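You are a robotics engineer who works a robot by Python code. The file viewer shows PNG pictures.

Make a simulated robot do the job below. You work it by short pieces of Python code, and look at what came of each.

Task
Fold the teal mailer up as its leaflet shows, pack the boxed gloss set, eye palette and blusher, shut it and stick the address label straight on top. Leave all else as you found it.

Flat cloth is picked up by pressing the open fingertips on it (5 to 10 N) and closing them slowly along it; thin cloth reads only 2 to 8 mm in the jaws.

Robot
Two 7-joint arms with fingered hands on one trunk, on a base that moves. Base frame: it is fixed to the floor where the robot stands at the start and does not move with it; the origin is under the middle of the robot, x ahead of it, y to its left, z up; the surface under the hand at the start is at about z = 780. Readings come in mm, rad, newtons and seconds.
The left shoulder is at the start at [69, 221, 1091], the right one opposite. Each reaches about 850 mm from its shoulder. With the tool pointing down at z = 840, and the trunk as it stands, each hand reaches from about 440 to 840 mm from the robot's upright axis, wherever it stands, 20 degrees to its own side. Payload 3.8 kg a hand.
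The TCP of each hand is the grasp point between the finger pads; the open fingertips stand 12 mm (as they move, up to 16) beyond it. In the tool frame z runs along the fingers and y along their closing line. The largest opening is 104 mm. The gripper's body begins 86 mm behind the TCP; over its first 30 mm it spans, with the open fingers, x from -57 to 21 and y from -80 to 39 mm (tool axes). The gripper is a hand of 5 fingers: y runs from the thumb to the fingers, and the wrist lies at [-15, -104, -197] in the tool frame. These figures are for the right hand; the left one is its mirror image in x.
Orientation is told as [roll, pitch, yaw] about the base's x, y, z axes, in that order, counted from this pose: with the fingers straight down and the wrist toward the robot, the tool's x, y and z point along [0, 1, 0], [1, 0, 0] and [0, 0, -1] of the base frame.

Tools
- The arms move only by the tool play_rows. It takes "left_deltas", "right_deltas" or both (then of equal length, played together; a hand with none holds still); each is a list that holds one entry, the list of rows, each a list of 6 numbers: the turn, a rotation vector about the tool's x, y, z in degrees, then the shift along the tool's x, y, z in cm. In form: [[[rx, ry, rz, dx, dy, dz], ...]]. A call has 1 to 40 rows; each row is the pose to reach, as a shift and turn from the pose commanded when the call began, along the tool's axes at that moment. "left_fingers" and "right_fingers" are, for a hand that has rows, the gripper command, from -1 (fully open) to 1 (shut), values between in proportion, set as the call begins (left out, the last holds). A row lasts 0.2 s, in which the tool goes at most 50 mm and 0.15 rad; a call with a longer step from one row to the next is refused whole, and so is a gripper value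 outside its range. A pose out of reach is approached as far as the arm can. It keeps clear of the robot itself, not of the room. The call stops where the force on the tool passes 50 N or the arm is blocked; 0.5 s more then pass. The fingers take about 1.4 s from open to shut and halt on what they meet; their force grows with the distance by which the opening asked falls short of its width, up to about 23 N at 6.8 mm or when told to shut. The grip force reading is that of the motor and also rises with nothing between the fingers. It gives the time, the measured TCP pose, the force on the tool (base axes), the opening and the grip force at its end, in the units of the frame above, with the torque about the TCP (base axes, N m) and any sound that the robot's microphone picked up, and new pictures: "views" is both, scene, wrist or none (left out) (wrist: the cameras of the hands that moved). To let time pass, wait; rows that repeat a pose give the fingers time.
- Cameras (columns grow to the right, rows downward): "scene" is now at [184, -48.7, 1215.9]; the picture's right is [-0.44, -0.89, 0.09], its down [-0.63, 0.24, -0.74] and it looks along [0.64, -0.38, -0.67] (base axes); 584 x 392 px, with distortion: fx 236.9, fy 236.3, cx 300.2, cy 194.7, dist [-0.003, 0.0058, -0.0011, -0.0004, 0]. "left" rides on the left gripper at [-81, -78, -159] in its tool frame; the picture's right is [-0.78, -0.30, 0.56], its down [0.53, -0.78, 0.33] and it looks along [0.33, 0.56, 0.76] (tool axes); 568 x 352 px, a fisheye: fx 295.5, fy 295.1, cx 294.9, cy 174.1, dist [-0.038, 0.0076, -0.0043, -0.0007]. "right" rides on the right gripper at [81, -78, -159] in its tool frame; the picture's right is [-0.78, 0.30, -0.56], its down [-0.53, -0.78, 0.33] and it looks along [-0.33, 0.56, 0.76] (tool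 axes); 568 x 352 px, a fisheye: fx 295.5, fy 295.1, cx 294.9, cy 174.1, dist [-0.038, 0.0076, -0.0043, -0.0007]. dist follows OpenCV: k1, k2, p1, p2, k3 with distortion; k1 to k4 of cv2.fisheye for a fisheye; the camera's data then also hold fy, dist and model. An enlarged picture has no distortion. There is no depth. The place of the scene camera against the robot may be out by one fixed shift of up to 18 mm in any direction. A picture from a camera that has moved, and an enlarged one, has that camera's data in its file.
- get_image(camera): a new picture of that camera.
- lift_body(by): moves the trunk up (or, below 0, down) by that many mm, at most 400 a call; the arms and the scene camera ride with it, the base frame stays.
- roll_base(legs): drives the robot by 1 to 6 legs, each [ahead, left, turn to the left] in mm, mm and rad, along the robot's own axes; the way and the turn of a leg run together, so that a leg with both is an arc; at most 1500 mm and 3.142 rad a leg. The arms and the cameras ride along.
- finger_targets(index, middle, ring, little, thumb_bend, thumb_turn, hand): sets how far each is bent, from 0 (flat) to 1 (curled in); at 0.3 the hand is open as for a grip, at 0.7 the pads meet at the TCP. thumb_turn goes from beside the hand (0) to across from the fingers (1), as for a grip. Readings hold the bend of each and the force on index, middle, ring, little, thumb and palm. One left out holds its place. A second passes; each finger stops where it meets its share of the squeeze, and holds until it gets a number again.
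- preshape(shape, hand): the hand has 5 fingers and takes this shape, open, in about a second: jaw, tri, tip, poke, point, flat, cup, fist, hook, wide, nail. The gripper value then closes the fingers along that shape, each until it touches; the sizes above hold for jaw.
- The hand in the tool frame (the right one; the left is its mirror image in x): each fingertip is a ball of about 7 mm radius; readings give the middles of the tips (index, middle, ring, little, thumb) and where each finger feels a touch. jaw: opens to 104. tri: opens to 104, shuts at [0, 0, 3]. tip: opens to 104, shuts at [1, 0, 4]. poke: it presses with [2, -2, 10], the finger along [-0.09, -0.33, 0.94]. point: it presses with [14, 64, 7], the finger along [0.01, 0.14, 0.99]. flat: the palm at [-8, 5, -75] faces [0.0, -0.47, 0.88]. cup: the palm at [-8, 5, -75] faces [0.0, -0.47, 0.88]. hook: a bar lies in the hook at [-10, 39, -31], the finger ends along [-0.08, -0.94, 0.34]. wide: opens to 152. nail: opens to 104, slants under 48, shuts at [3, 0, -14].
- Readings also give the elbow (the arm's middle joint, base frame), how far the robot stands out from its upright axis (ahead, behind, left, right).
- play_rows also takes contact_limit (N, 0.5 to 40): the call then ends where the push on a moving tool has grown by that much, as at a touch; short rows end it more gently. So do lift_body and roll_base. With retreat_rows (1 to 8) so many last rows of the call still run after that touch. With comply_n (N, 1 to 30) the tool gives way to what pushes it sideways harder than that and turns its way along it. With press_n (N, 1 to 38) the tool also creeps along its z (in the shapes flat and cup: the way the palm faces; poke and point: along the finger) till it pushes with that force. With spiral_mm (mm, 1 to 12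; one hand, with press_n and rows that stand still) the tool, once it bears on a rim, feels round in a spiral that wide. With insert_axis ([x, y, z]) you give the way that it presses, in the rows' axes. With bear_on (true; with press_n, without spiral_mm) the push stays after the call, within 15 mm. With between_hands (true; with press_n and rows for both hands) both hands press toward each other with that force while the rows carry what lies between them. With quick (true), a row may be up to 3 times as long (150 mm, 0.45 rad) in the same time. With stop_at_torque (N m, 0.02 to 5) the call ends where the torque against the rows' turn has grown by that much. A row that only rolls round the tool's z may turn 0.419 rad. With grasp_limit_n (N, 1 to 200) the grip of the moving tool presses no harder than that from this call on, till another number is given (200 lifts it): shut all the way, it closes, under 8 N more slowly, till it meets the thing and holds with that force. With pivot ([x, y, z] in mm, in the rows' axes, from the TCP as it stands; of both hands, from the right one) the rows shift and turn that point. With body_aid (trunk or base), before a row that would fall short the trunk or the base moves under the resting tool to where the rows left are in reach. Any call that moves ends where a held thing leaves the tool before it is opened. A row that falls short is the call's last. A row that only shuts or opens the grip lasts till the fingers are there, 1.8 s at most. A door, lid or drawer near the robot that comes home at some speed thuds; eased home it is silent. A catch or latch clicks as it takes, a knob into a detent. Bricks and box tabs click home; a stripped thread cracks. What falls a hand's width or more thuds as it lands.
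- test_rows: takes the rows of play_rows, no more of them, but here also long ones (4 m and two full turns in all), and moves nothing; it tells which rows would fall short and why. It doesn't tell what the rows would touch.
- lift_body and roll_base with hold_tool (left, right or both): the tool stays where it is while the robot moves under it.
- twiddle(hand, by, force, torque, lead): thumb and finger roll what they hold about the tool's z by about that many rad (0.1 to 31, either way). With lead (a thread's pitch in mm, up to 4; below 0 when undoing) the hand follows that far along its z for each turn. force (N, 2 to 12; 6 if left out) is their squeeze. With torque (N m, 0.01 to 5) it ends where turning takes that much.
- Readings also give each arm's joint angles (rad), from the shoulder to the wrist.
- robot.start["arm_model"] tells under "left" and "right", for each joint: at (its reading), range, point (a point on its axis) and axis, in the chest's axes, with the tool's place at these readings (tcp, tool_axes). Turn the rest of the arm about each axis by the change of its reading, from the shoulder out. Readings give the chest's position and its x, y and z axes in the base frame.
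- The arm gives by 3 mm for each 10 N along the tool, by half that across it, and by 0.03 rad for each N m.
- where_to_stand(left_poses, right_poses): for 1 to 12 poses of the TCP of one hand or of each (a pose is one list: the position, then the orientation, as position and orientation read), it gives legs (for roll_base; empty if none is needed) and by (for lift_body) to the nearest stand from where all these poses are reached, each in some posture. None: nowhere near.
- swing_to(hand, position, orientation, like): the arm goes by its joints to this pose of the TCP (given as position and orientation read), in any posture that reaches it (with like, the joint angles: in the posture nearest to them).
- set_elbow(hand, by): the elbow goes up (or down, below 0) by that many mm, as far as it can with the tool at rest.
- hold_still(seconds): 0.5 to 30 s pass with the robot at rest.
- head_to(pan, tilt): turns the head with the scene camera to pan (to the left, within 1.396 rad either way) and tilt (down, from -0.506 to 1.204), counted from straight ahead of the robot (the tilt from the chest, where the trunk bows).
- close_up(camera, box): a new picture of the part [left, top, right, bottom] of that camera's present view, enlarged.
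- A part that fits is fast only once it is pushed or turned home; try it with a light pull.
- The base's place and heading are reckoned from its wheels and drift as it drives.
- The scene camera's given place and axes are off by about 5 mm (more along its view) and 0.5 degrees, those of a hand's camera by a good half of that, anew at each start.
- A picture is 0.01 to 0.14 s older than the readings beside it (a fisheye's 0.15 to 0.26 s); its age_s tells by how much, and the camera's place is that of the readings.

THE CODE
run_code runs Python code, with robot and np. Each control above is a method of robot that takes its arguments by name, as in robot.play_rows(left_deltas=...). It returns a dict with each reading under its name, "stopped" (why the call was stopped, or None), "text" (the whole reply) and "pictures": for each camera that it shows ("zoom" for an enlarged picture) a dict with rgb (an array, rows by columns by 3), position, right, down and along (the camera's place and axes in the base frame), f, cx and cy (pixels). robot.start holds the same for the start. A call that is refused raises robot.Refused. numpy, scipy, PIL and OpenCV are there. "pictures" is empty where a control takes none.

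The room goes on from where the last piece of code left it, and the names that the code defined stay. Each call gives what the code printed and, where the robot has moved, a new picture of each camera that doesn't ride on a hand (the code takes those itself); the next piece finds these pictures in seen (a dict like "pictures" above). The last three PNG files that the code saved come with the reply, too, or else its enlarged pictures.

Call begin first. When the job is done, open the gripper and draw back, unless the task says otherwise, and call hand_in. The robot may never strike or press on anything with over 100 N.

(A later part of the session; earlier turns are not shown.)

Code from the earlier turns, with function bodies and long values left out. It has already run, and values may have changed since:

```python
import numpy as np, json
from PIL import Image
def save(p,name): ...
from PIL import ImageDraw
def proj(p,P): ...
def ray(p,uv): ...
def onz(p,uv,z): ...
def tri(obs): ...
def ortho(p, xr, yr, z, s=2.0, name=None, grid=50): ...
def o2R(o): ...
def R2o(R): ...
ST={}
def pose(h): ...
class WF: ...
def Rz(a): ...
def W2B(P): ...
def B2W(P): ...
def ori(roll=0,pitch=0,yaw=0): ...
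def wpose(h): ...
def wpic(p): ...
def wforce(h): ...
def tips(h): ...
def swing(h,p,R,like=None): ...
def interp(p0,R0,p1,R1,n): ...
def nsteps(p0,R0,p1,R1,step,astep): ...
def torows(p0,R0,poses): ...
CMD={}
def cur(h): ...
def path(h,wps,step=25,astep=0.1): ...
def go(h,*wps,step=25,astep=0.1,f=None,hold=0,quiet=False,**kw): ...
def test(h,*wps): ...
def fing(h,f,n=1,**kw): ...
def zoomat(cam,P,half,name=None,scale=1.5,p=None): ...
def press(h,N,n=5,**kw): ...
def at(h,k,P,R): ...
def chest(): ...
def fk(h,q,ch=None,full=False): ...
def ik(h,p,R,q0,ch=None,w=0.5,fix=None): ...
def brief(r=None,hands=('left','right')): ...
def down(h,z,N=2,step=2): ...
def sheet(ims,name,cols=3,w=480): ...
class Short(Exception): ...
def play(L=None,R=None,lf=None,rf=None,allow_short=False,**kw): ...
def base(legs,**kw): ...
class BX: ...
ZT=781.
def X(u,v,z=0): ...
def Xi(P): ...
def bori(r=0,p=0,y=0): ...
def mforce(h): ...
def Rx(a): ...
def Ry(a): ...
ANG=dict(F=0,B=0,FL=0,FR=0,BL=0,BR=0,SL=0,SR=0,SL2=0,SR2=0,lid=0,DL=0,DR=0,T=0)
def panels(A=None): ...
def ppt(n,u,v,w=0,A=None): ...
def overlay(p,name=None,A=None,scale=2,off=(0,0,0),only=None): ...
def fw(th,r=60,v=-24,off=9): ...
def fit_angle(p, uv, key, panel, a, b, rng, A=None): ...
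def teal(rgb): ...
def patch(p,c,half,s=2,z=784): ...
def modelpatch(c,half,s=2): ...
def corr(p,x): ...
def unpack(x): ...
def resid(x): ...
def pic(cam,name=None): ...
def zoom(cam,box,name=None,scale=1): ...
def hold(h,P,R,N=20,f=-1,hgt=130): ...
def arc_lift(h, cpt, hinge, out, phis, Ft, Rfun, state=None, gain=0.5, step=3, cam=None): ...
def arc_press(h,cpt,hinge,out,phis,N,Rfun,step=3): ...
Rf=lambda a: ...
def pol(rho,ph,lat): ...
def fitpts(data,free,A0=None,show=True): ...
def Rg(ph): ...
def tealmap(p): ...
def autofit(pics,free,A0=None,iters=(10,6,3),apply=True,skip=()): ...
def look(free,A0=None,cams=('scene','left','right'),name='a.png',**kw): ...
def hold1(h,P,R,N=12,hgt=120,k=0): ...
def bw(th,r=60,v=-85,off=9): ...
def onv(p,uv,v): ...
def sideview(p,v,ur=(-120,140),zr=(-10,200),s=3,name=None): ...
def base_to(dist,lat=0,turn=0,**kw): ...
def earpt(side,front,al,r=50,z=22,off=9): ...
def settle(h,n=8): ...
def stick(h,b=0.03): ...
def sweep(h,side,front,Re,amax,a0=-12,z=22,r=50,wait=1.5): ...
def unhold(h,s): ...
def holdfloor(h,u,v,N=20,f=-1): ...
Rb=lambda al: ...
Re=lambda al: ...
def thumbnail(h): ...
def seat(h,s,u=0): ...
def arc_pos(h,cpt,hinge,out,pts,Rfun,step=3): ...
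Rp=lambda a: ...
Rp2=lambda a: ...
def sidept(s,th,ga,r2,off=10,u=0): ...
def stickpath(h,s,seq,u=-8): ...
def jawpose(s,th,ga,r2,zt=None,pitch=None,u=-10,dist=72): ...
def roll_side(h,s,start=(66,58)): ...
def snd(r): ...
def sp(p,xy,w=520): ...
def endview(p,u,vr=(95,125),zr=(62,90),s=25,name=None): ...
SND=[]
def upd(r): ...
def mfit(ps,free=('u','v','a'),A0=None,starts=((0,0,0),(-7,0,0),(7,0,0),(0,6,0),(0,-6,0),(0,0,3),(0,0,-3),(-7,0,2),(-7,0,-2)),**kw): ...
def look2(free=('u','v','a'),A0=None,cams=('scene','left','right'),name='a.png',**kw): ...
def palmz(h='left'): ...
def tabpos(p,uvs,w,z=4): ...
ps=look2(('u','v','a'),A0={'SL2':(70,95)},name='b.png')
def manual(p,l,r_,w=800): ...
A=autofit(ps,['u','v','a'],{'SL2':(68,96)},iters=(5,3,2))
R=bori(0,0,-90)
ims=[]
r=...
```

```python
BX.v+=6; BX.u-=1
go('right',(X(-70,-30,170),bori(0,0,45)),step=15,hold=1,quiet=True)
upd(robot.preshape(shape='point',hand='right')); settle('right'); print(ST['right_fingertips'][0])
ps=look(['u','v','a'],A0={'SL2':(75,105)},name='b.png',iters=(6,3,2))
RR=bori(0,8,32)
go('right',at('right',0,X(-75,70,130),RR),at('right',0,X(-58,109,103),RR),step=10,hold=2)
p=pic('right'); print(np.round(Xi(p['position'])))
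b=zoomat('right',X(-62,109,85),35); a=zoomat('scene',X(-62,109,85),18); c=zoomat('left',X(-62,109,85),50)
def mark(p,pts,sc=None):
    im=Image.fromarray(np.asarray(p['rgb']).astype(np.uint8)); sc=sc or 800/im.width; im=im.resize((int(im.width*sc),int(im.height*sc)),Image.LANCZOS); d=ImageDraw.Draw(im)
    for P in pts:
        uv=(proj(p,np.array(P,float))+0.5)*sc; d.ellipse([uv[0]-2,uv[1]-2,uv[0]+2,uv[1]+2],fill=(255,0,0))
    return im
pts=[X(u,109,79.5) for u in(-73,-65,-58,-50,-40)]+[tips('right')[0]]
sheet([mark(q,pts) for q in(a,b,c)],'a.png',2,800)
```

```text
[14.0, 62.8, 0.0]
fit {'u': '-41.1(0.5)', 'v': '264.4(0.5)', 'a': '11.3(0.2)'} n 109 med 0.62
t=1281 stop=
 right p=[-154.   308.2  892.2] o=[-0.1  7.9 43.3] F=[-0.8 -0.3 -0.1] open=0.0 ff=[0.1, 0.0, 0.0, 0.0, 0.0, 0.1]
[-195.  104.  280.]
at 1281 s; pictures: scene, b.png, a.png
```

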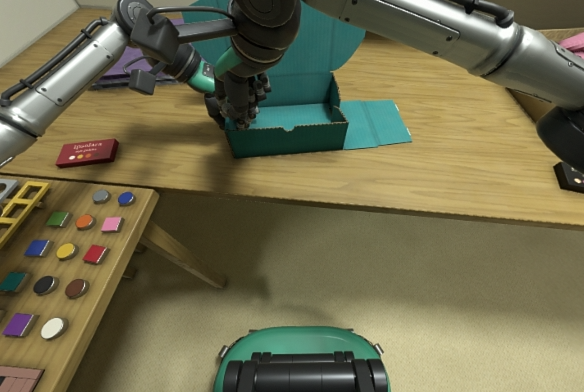

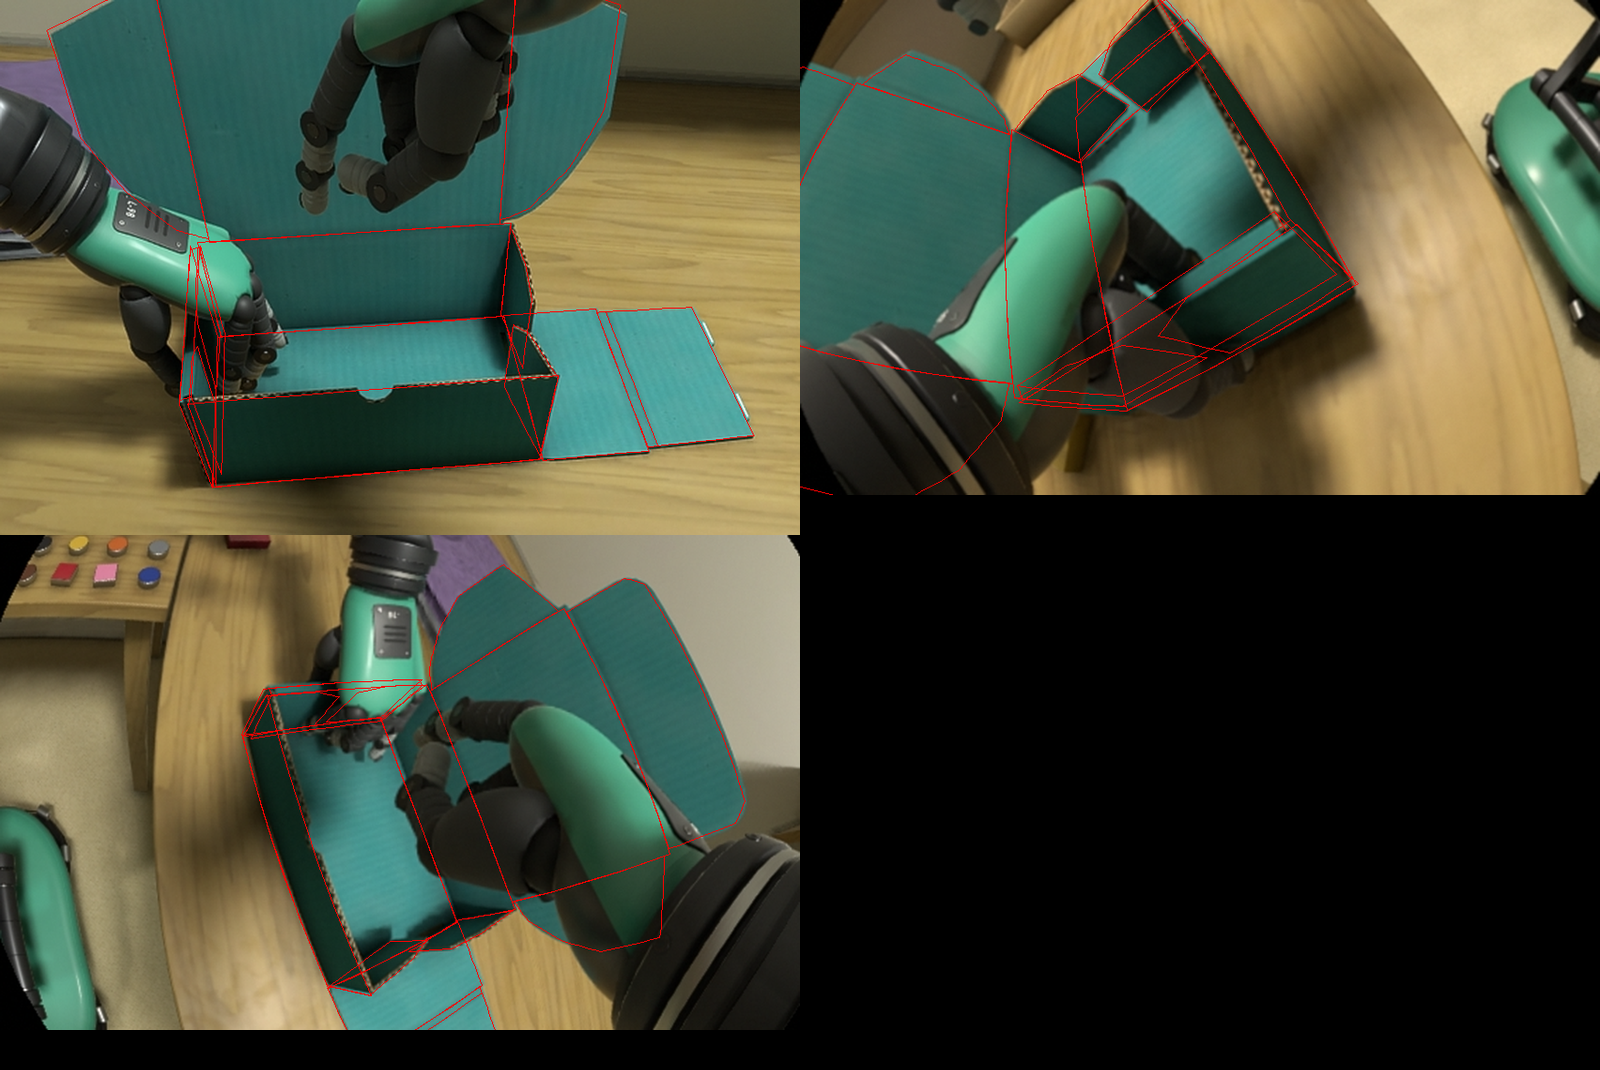

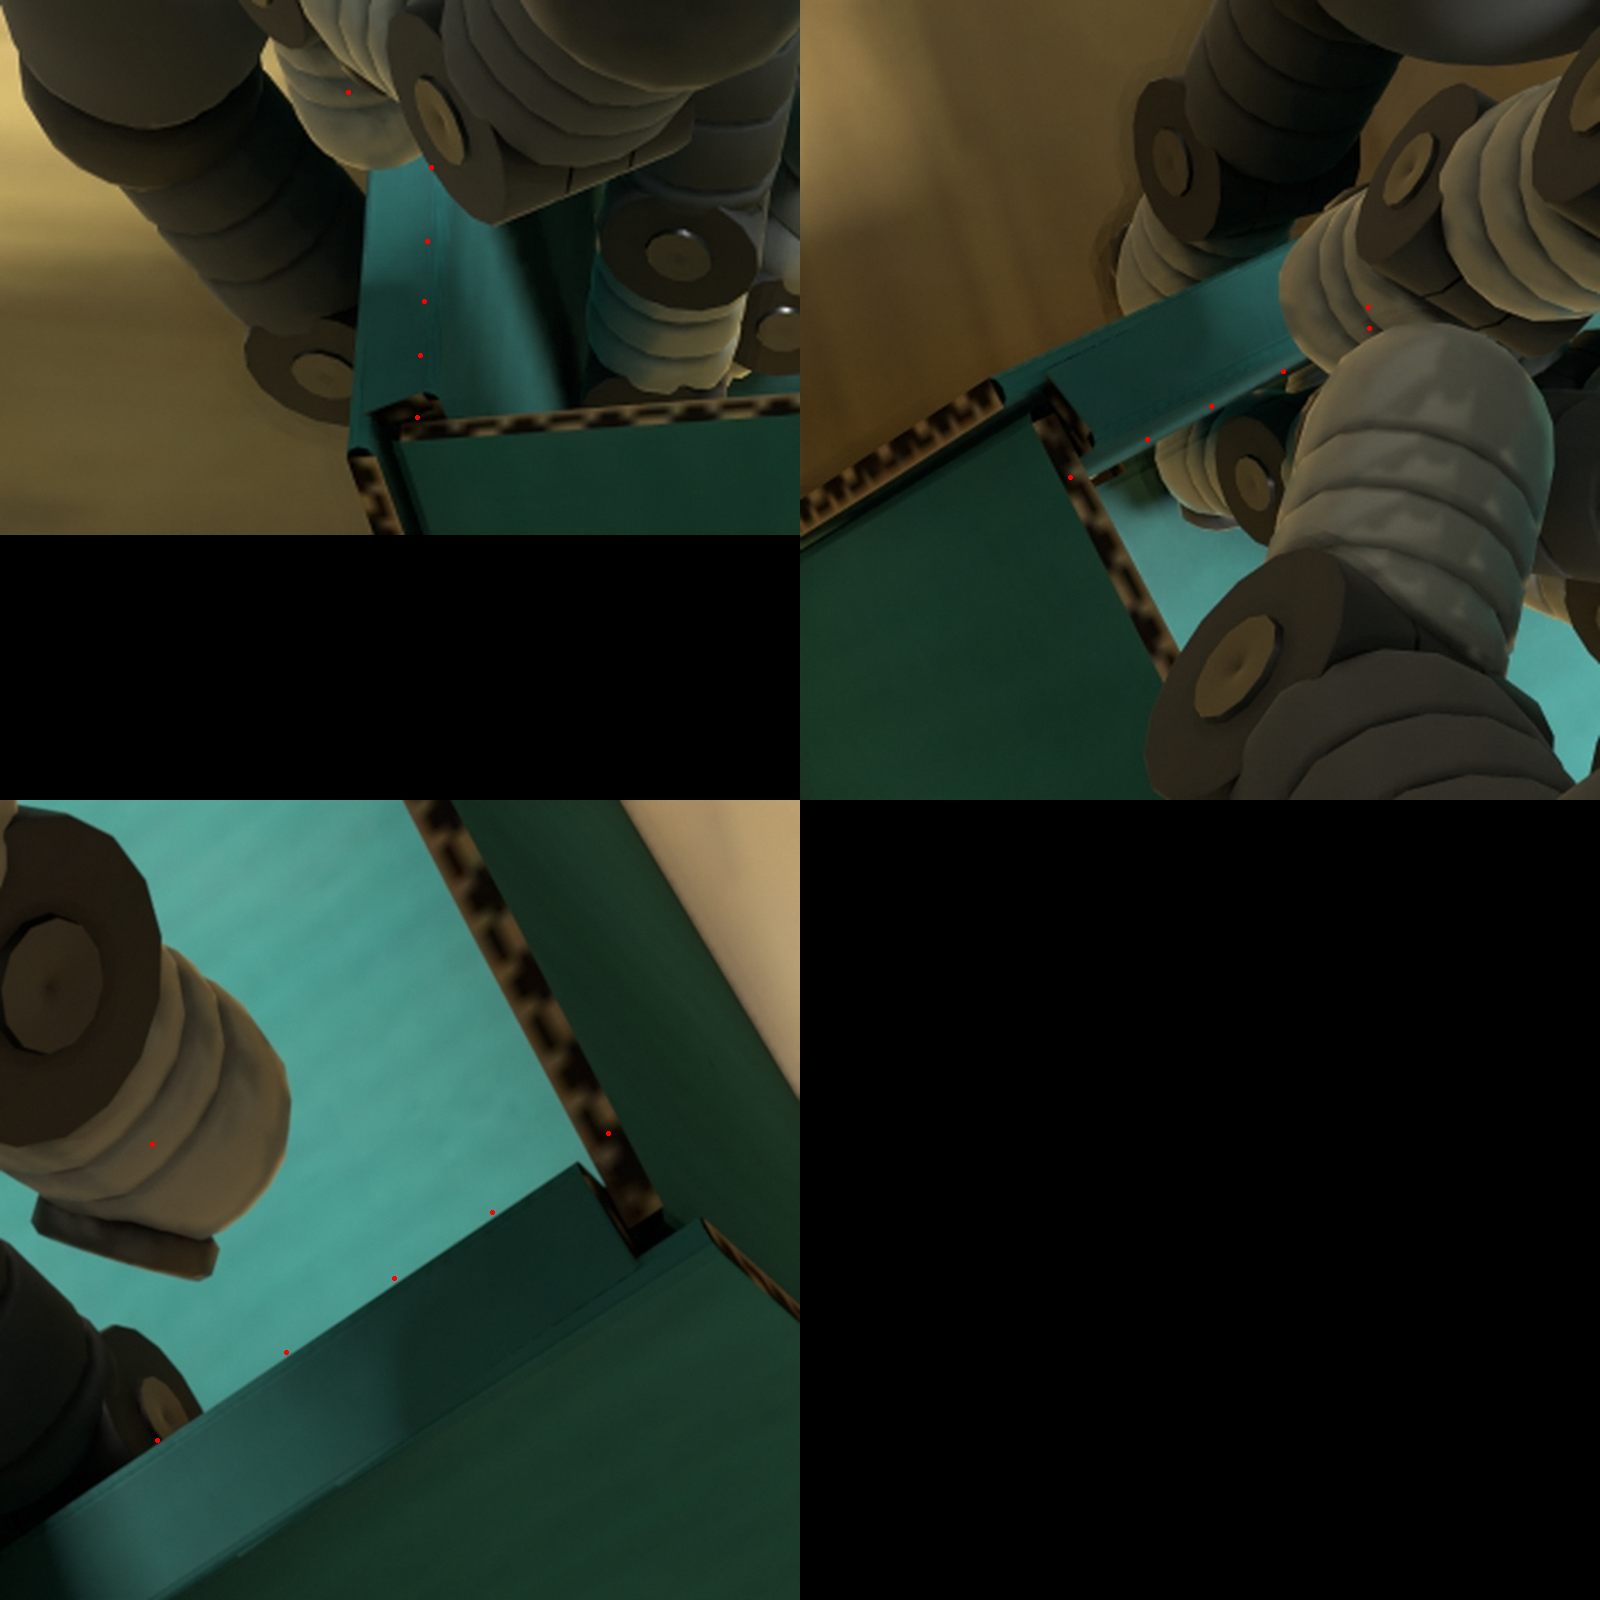

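```python
tv=np.array([14.0,62.8,0.0])
go('right',(X(-56,110.4,94)-RR@tv,RR),step=4,hold=2,quiet=True)
p=cur('right')[0].copy(); p[2]-=14; go('right',p,step=1.5,contact_limit=2,quiet=True)
print('touch',np.round(Xi(tips('right')[0]),1),ST['right_touch'][0])
ims=[]
for N in [8,16,24,32]:
    r=press('right',N,n=5); q=Xi(tips('right')[0]); print(N,np.round(q,1),ST['right_touch'][0],'L',ST['left_wrist_force'],ST['left_finger forces'])
    ims.append(zoomat('scene',X(-72,111,76),10))
    if SND or q[2]<80 or r['stopped']: break
ims.append(zoomat('right',X(-62,109,80),25)); ims.append(zoomat('left',X(-62,109,80),40))
sheet(ims,'a.png',3,600)
```

```text
t=1284 stop=stopped in row 10 (right hand): the force on the tool changed by as much as was asked; the commanded pose now 
 right p=[-151.8  309.3  875. ] o=[-0.1  7.7 43.4] F=[-0.   0.1  0.8] open=96.2 ff=[0.7, 0.1, 0.0, 0.0, 0.1, 0.1]
touch [-54.6 110.6  85.5] [14.2, 64.0, 5.8]
t=1286 stop=
 right p=[-152.8  310.2  872.3] o=[ 0.1  6.9 43.4] F=[-1.2 -1.1  7.1] open=0.0 ff=[6.1, 0.0, 0.0, 0.0, 0.0, 0.1]
8 [-54.  113.   83.6] [11.8, 66.7, 5.6] L [0.9, 0.3, -1.1] [13.6, 4.1, 2.1, 0.1, 20.4, 0.0]
t=1287 stop=
 right p=[-153.7  310.7  868.6] o=[ 0.2  5.8 43.6] F=[-2.   0.  13.4] open=0.0 ff=[12.9, 0.1, 0.0, 0.0, 0.0, 0.0]
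16 [-54.7 113.5  81.5] [11.0, 69.2, 4.2] L [2.2, 0.5, -0.2] [13.4, 4.0, 2.1, 0.0, 20.1, 0.0]
t=1289 stop=
 right p=[-152.7  313.6  866.2] o=[ 0.5  4.7 43.8] F=[-1.3  0.3 22. ] open=0.0 ff=[20.9, 0.0, 0.0, 0.0, 0.1, 0.0]
24 [-53.6 117.   80.8] [14.6, 64.7, 3.3] L [3.2, 0.6, 0.0] [13.6, 4.1, 2.5, 0.0, 20.0, 0.1]
t=1290 stop=
 right p=[-152.2  314.4  863.2] o=[ 0.7  2.9 43.9] F=[-2.6  0.2 31.1] open=0.0 ff=[30.9, 0.0, 0.0, 0.1, 0.1, 0.0]
32 [-52.6 116.6  80.7] [11.8, 65.4, 3.3] L [4.4, -0.1, -0.3] [13.4, 4.1, 2.4, 0.1, 19.9, 0.0]
at 1290 s; pictures: scene, a.png
```

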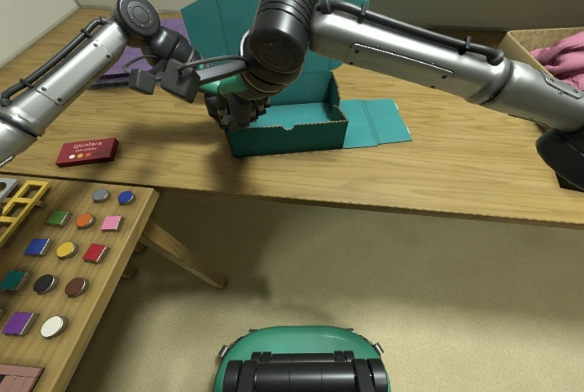

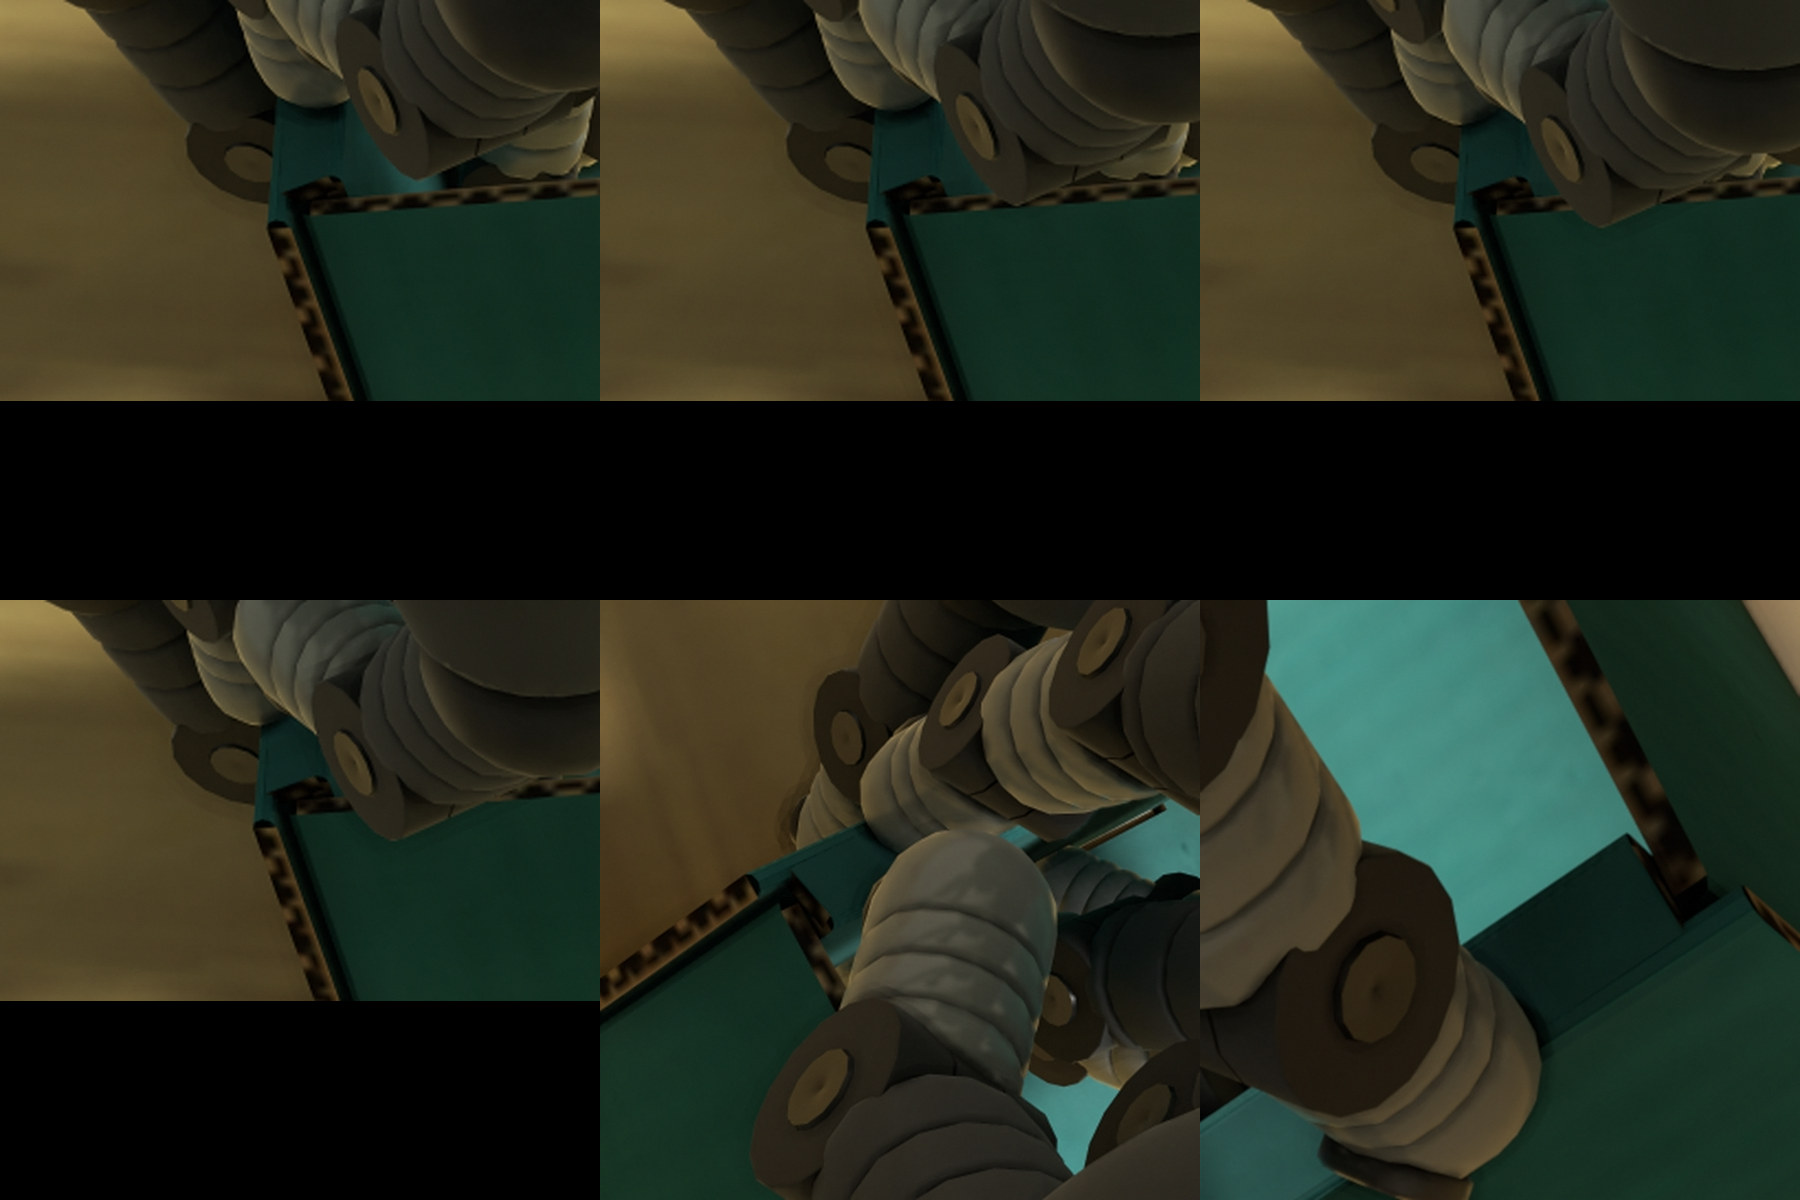

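```python
CMD.pop('right',None)
r=press('right',3,n=5)
CMD.pop('right',None); go('right',(X(-54,114,95)-RR@tv,RR),step=3,hold=1,quiet=True)
go('right',(X(-54,109.3,93)-RR@tv,RR),step=3,hold=2,quiet=True)
r=fing('left',1,3,grasp_limit_n=12); settle('left'); print(ST['left_finger forces'],ST['left_opening'])
r=press('left',8,n=4,bear_on=True)
p=cur('right')[0].copy(); p[2]-=14; go('right',p,step=1.5,contact_limit=2,quiet=True)
print('touch',np.round(Xi(tips('right')[0]),1),ST['right_touch'][0])
def press_hold(h,N,vt,k=0,n=4,ff=0,**kw):
    # press down with N while steering finger k to box-frame v=vt
    p0,R0=cur(h); e=vt-Xi(tips(h)[k])[1]+ff; d=Rz(BX.a)@np.array([0,np.clip(e,-3,3),0])
    seq=[(p0+d*min(1,(i+1)/2),R0) for i in range(n)]
    kw=dict(press_n=N,insert_axis=list(map(float,R0.T@np.array([0,0,-1.]))),**kw)
    return play(L=seq,**kw) if h=='left' else play(R=seq,**kw)
ims=[]
for N in [7,12,17,22,27,32]:
    r=press_hold('right',N,109.5,ff=-0.6); q=Xi(tips('right')[0]); print(N,np.round(q,1),mforce('right'),'L',ST['left_wrist_force'],ST['left_finger forces'])
    if N>10: ims.append(zoomat('scene',X(-72,111,76),10))
    if SND or q[2]<78.5 or r['stopped'] or q[1]<105: break
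ims.append(zoomat('right',X(20,107,5),25))
sheet(ims,'a.png',3,600)
```

```text
t=1292 stop=
 right p=[-151.3  313.9  871.6] o=[ 0.3  6.4 43.8] F=[2.5 6.6 7.4] open=96.2 ff=[11.6, 0.1, 0.0, 0.0, 0.1, 0.0]
[9.0, 1.6, 1.2, 0.1, 10.4, 0.0] 5.4
t=1297 stop=
 left p=[-75.  365.5 800.5] o=[ -0.1   0.2 -79.2] F=[-1.5  1.   7.8] open=5.1 ff=[9.4, 1.7, 0.4, 0.0, 11.5, 0.0]
t=1298 stop=stopped in row 3 (right hand): the force on the tool changed by as much as was asked; the commanded pose now l
 right p=[-152.4  304.3  876.1] o=[-0.3  9.3 42.7] F=[ 0.8 -0.1  0. ] open=0.0 ff=[0.5, 0.0, 0.1, 0.0, 0.0, 0.0]
touch [-55.5 104.3  84.6] [15.5, 67.5, 5.7]
7 [-57.5 108.1  85. ] [-1.55 -2.36  6.73] L [0.6, 2.7, 7.3] [8.4, 0.3, 0.9, 0.0, 11.4, 0.1]
12 [-58.1 109.7  83.3] [-2.56 -3.34 10.82] L [3.5, 3.4, 6.8] [8.5, 0.5, 0.6, 0.0, 11.8, 0.0]
SOUND 1302.3 ['heard: click, click']
17 [-55.1 110.3  84.6] [-4.01 -3.34 15.28] L [5.7, 2.5, 7.4] [8.4, 0.5, 0.3, 0.0, 11.4, 0.0]
at 1302 s; pictures: scene, a.png
```

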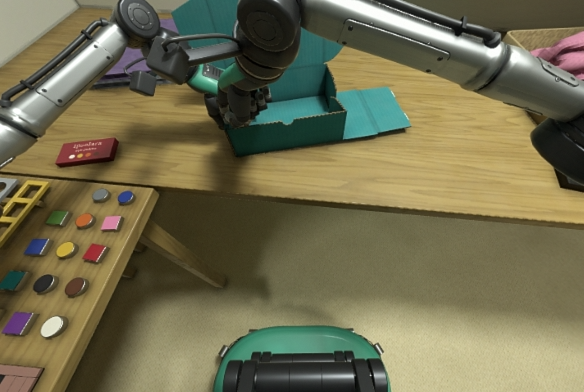

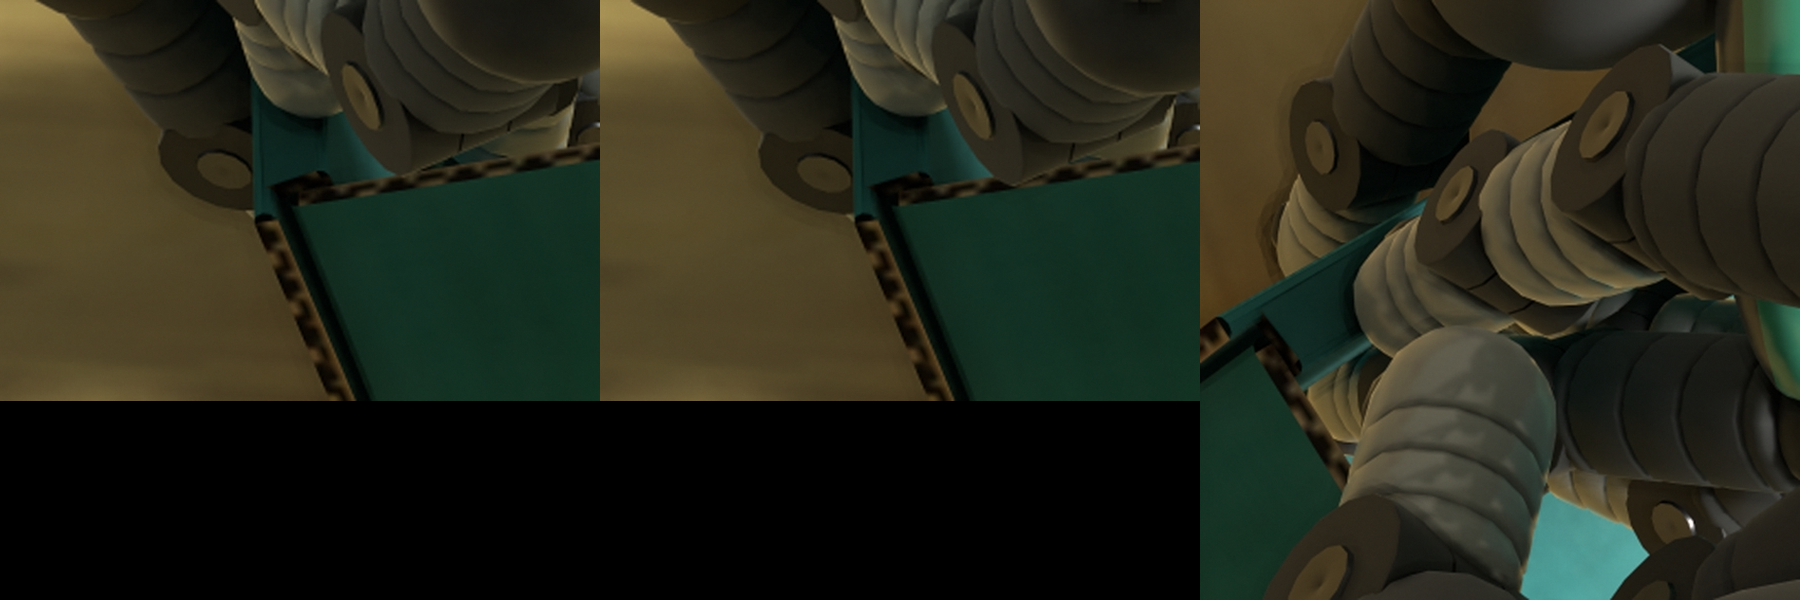

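```python
r=press_hold('right',21,110,ff=-0.6); print(np.round(Xi(tips('right')[0]),1),mforce('right'))
r=press('left',1.5,n=4)
r=fing('left',0,4); settle('left')
p0,R0=cur('right'); go('right',p0+[0,0,22],step=3,hold=1,quiet=True)
go('right',(X(-90,-20,170),bori(0,0,45)),(X(-10,-110,135),bori(0,-40,75)),step=15,hold=1,quiet=True)
CMD.pop('left',None); p0,R0=wpose('left'); go('left',p0+[0,0,100],step=10,quiet=True)
go('left',(X(-40,190,170),bori(0,0,-80)),step=15,quiet=True)
BX.a+=np.radians(4); BX.u+=9
ps=look(None,A0={'SL2':(85,95)},name='b.png')
sheet([zoomat('right',X(0,104,10),45),zoomat('scene',X(-60,109,76),18)],'a.png',2,800)
```

```text
[-57.2 112.3  83.5] [-5.06 -4.2  19.21]
t=1305 stop=
 left p=[-74.3 365.3 800.1] o=[  0.2   0.2 -79.1] F=[3.9 3.7 0.9] open=4.7 ff=[6.8, 0.5, 0.8, 0.0, 10.5, 0.0]
at 1320 s; pictures: scene, b.png, a.png
```

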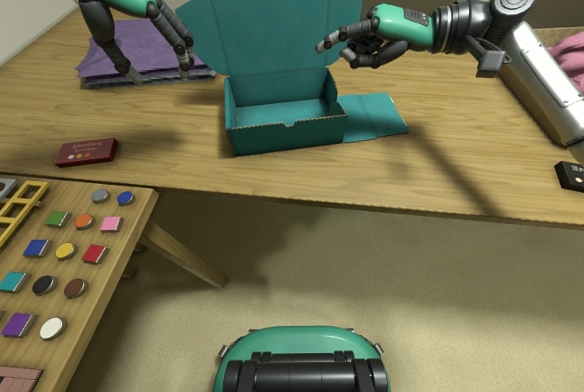

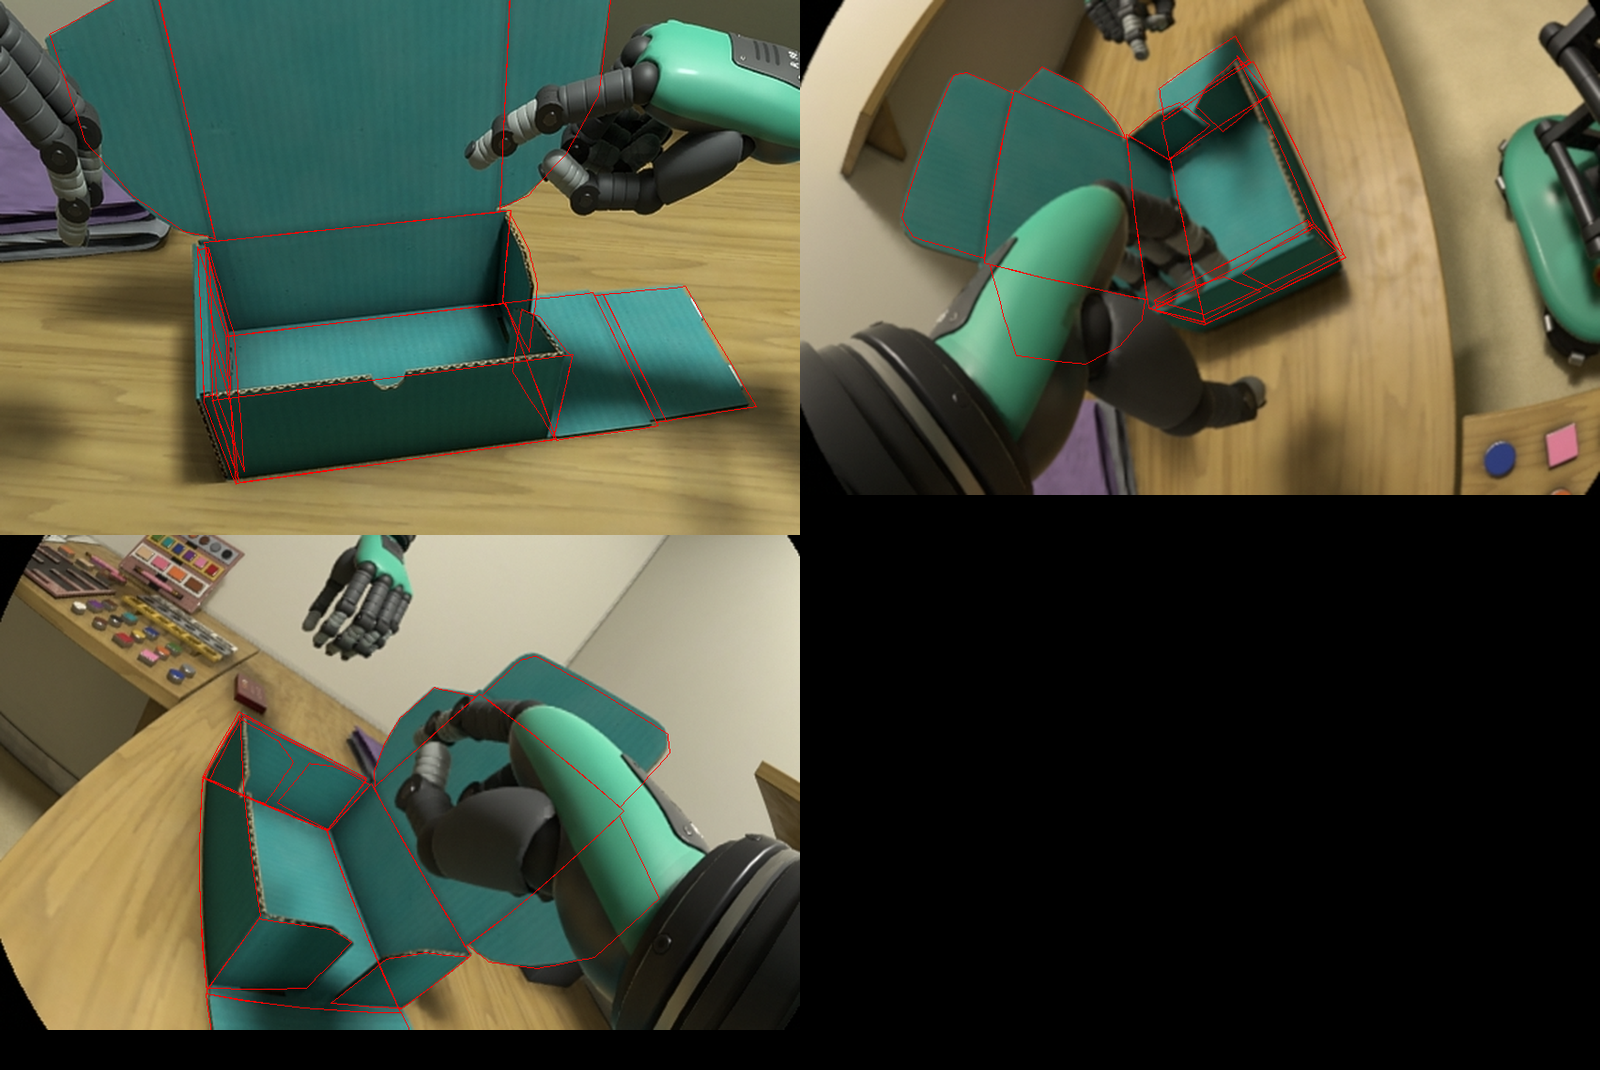

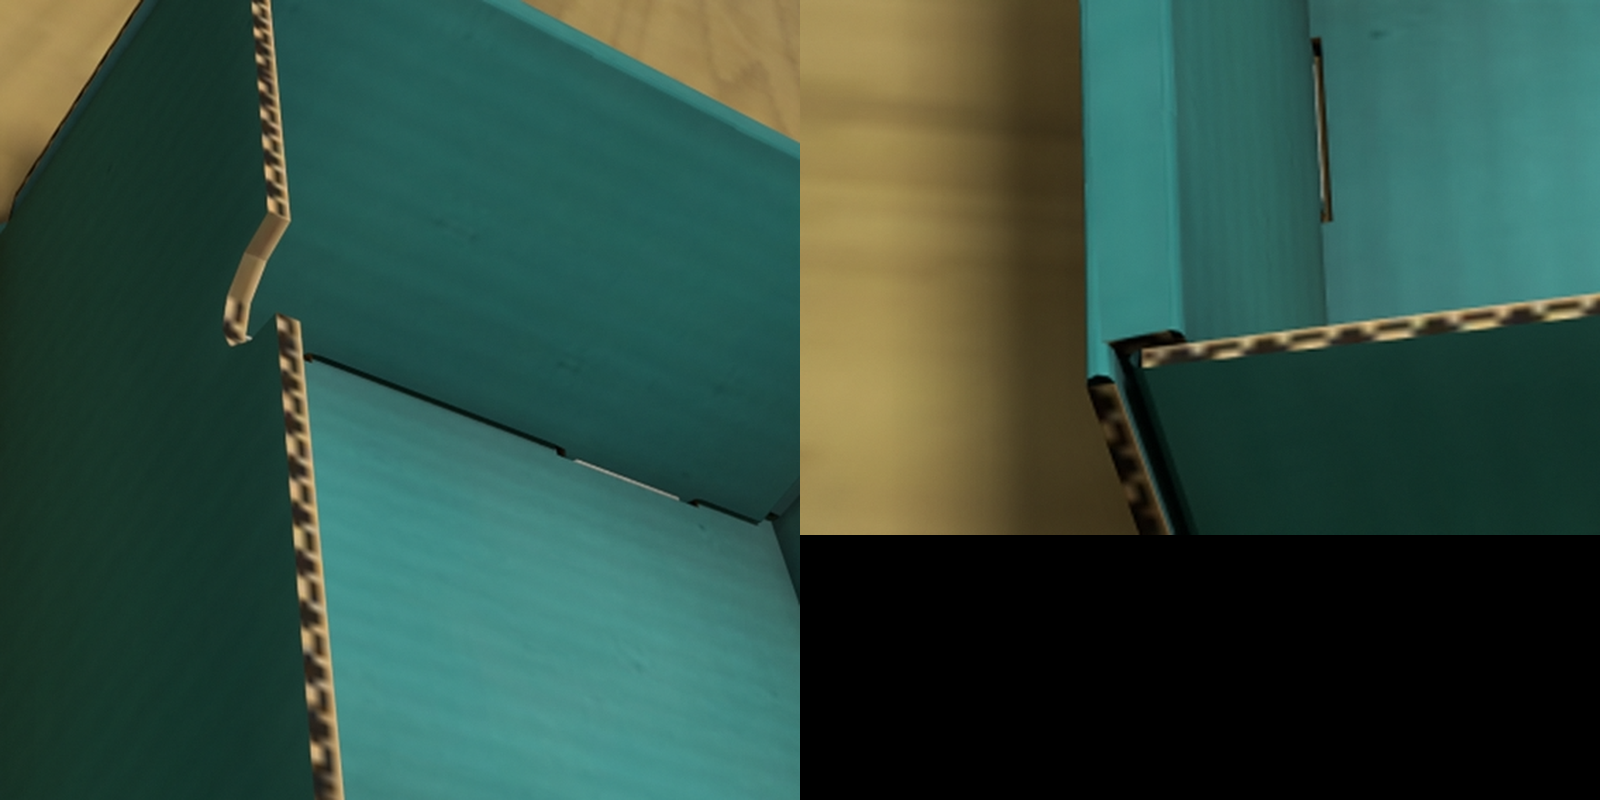

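```python
ANG['SL2']=(88,92); ANG['SL']=90
A=autofit(ps,['u','v','a'],iters=(5,3,2))
go('right',(X(-70,-220,180),bori(0,0,65)),step=20,quiet=True)
go('left',(X(-90,130,190),bori(0,0,-40)),step=20,quiet=True)
r=base_to(585,lat=-10); CMD.clear()
upd(robot.preshape(shape='tip',hand='left')); settle('left'); fing('left',-0.35,4)
thumbnail('right')
ps=look(['u','v','a','B','lid'],name='a.png',iters=(6,3,2))
```

```text
fit {'u': '-27.3(0.4)', 'v': '271.3(0.4)', 'a': '14.5(0.2)'} n 198 med 0.67
t=1326 stop=
 left p=[-137.5  394.7  972.3] o=[ -0.1  -0.1 -16.1] F=[-0.1  0.7  0.5] open=52.5 ff=[0.0, 0.1, 0.0, 0.1, 0.0, 0.0]
 right p=[ 24.   85.3 961.4] o=[ 0.1  0.1 89.1] F=[-0.3  0.   0.6] open=96.0 ff=[0.1, 0.1, 0.1, 0.1, 0.1, 0.0]
base [-596.6  117.1    0. ] 14.67 [657.0, 393.0, 530.0, 489.0]
[[4.9, -13.5, -45.1], [-9.3, -4.5, -46.9], [-24.5, -7.5, -55.1], [-37.6, -8.2, -60.3], [0.5, -27.1, -14.8]]
fit {'u': '-26.5(0.4)', 'v': '272.0(0.2)', 'a': '14.0(0.1)', 'B': '87.6(1.0)', 'lid': '-7.6(1.4)'} n 287 med 0.60
at 1341 s; pictures: scene, a.png
```

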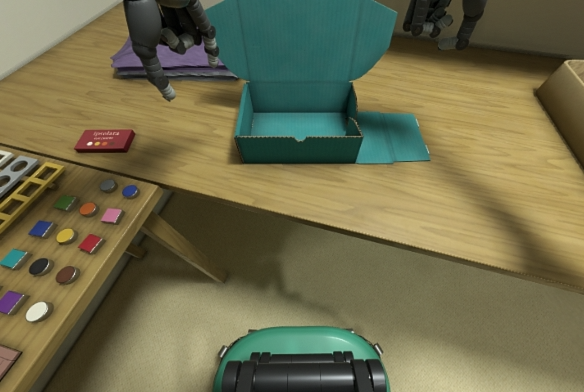

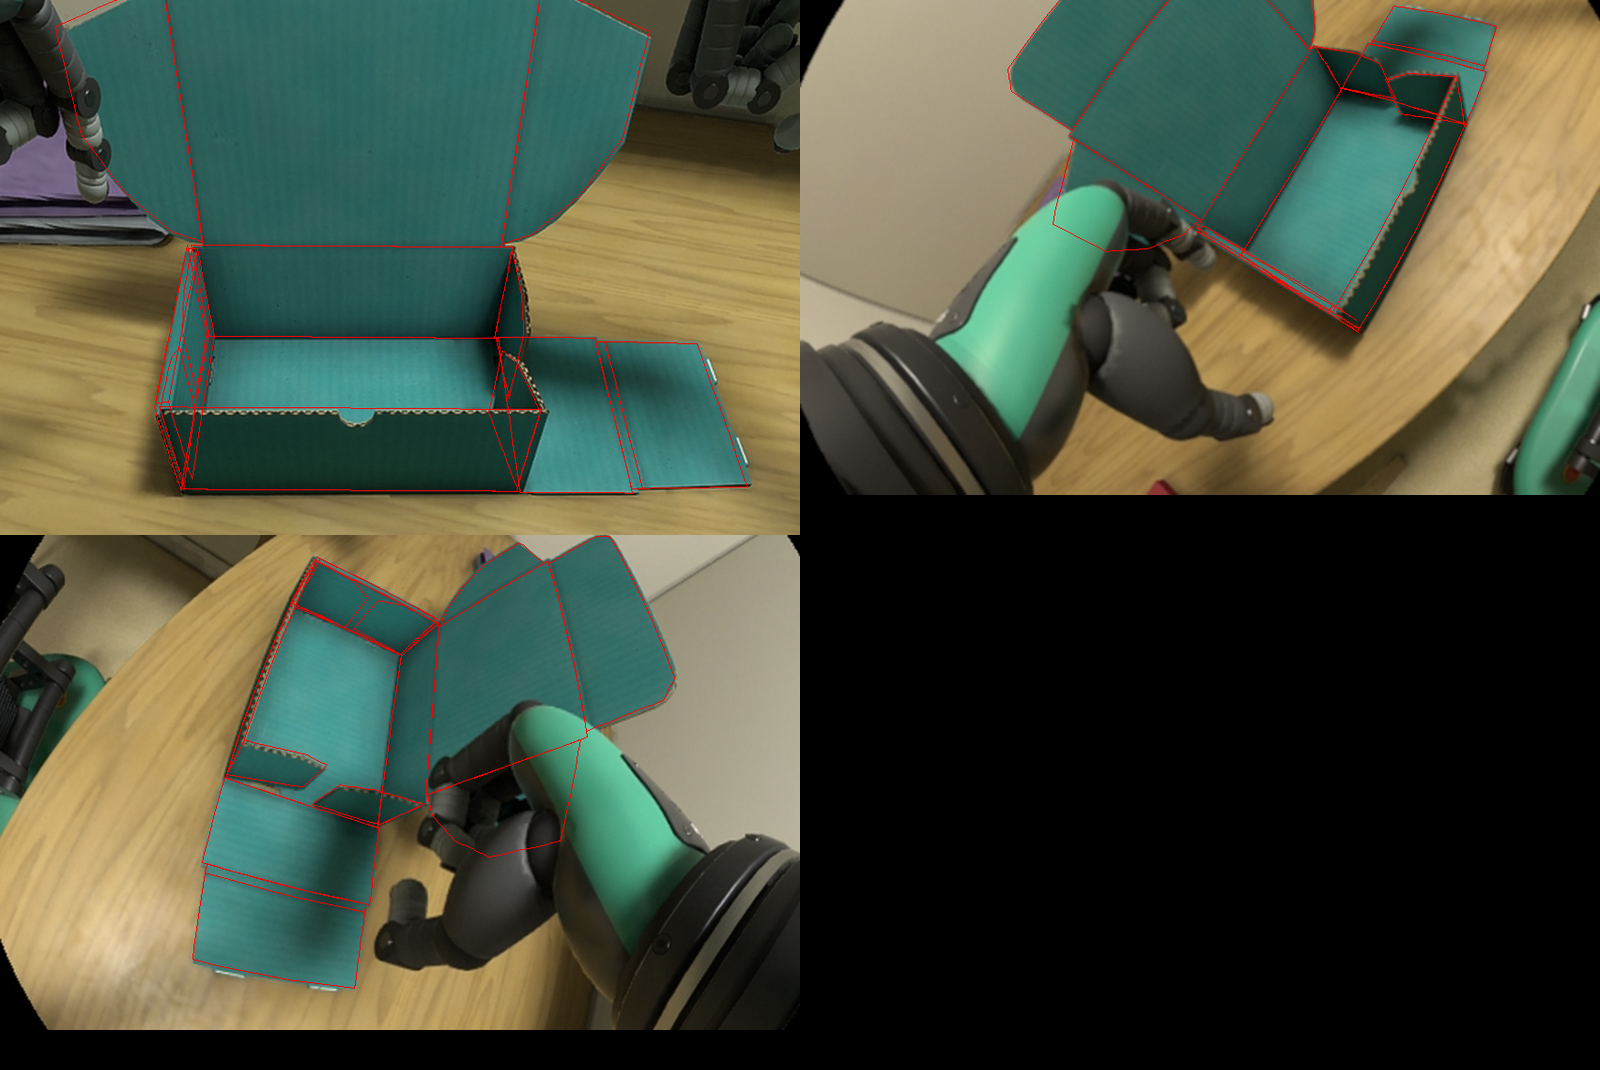

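```python
RH=bori(0,0,-20)
go('left',(X(-12,40,150),RH),(X(-5,40,100),RH),step=15,quiet=True)
r=go('left',(X(-3,40,24),RH),step=6,hold=1,contact_limit=4)
if not r['stopped']:
    p=cur('left')[0].copy(); p[2]-=22; go('left',p,step=2,contact_limit=2.5,quiet=True)
    press('left',22,bear_on=True); print(np.round(Xi(tips('left')[[0,4]]),1),ST['left_touch'])
    RS=seat('right',-1)
    sheet([zoomat('scene',X(0,-268,8),18),zoomat('right',X(0,-268,8),40)],'a.png',2,800)
```

```text
t=1348 stop=
 left p=[-39.4 312.7 806.3] o=[ 0.   0.2 -6. ] F=[ 0.2  0.4 -0.3] open=73.0 ff=[0.0, 0.0, 0.0, 0.0, 0.0, 0.0]
t=1350 stop=stopped in row 8 (left hand): the force on the tool changed by as much as was asked; the commanded pose now li
 left p=[-38.6 311.5 794.3] o=[-0.   0.1 -6. ] F=[ 0.6 -0.2  1.4] open=70.8 ff=[0.3, 0.0, 0.1, 0.0, 0.0, 0.0]
t=1351 stop=
 left p=[-38.  309.1 793. ] o=[-0.3 -0.5 -5.8] F=[-1.7  0.6 22.2] open=70.0 ff=[10.4, 0.0, 0.0, 0.0, 11.9, 0.0]
[[ 36.5  25.8   8.5]
 [-43.6  53.6   8.3]] [[-1.8, 45.6, 10.8], None, None, None, [-2.7, -49.2, 12.1]]
t=1357 stop=stopped in row 7 (right hand): the force on the tool changed by as much as was asked; the commanded pose now l
 right p=[ 38.3  19.2 772.7] o=[ -0.2   0.2 101.9] F=[ 0.5 -0.4  1.1] open=18.2 ff=[0.0, 0.0, 0.1, 0.0, 0.5, 0.0]
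4 [  -0.3 -284.7    7.4] [ 0.06 -0.35  0.44]
7 [  -0.9 -281.3    5.3] [ 0.11 -0.39  0.16]
9 [  -1.  -280.3    7.2] [-0.08 -0.29  0.36]
11 [  -0.  -277.6    6.9] [ 0.82 -1.85  1.  ]
13 [   0.7 -277.8    7.6] [ 1.43 -3.69  1.31]
at 1362 s; pictures: scene, a.png
```

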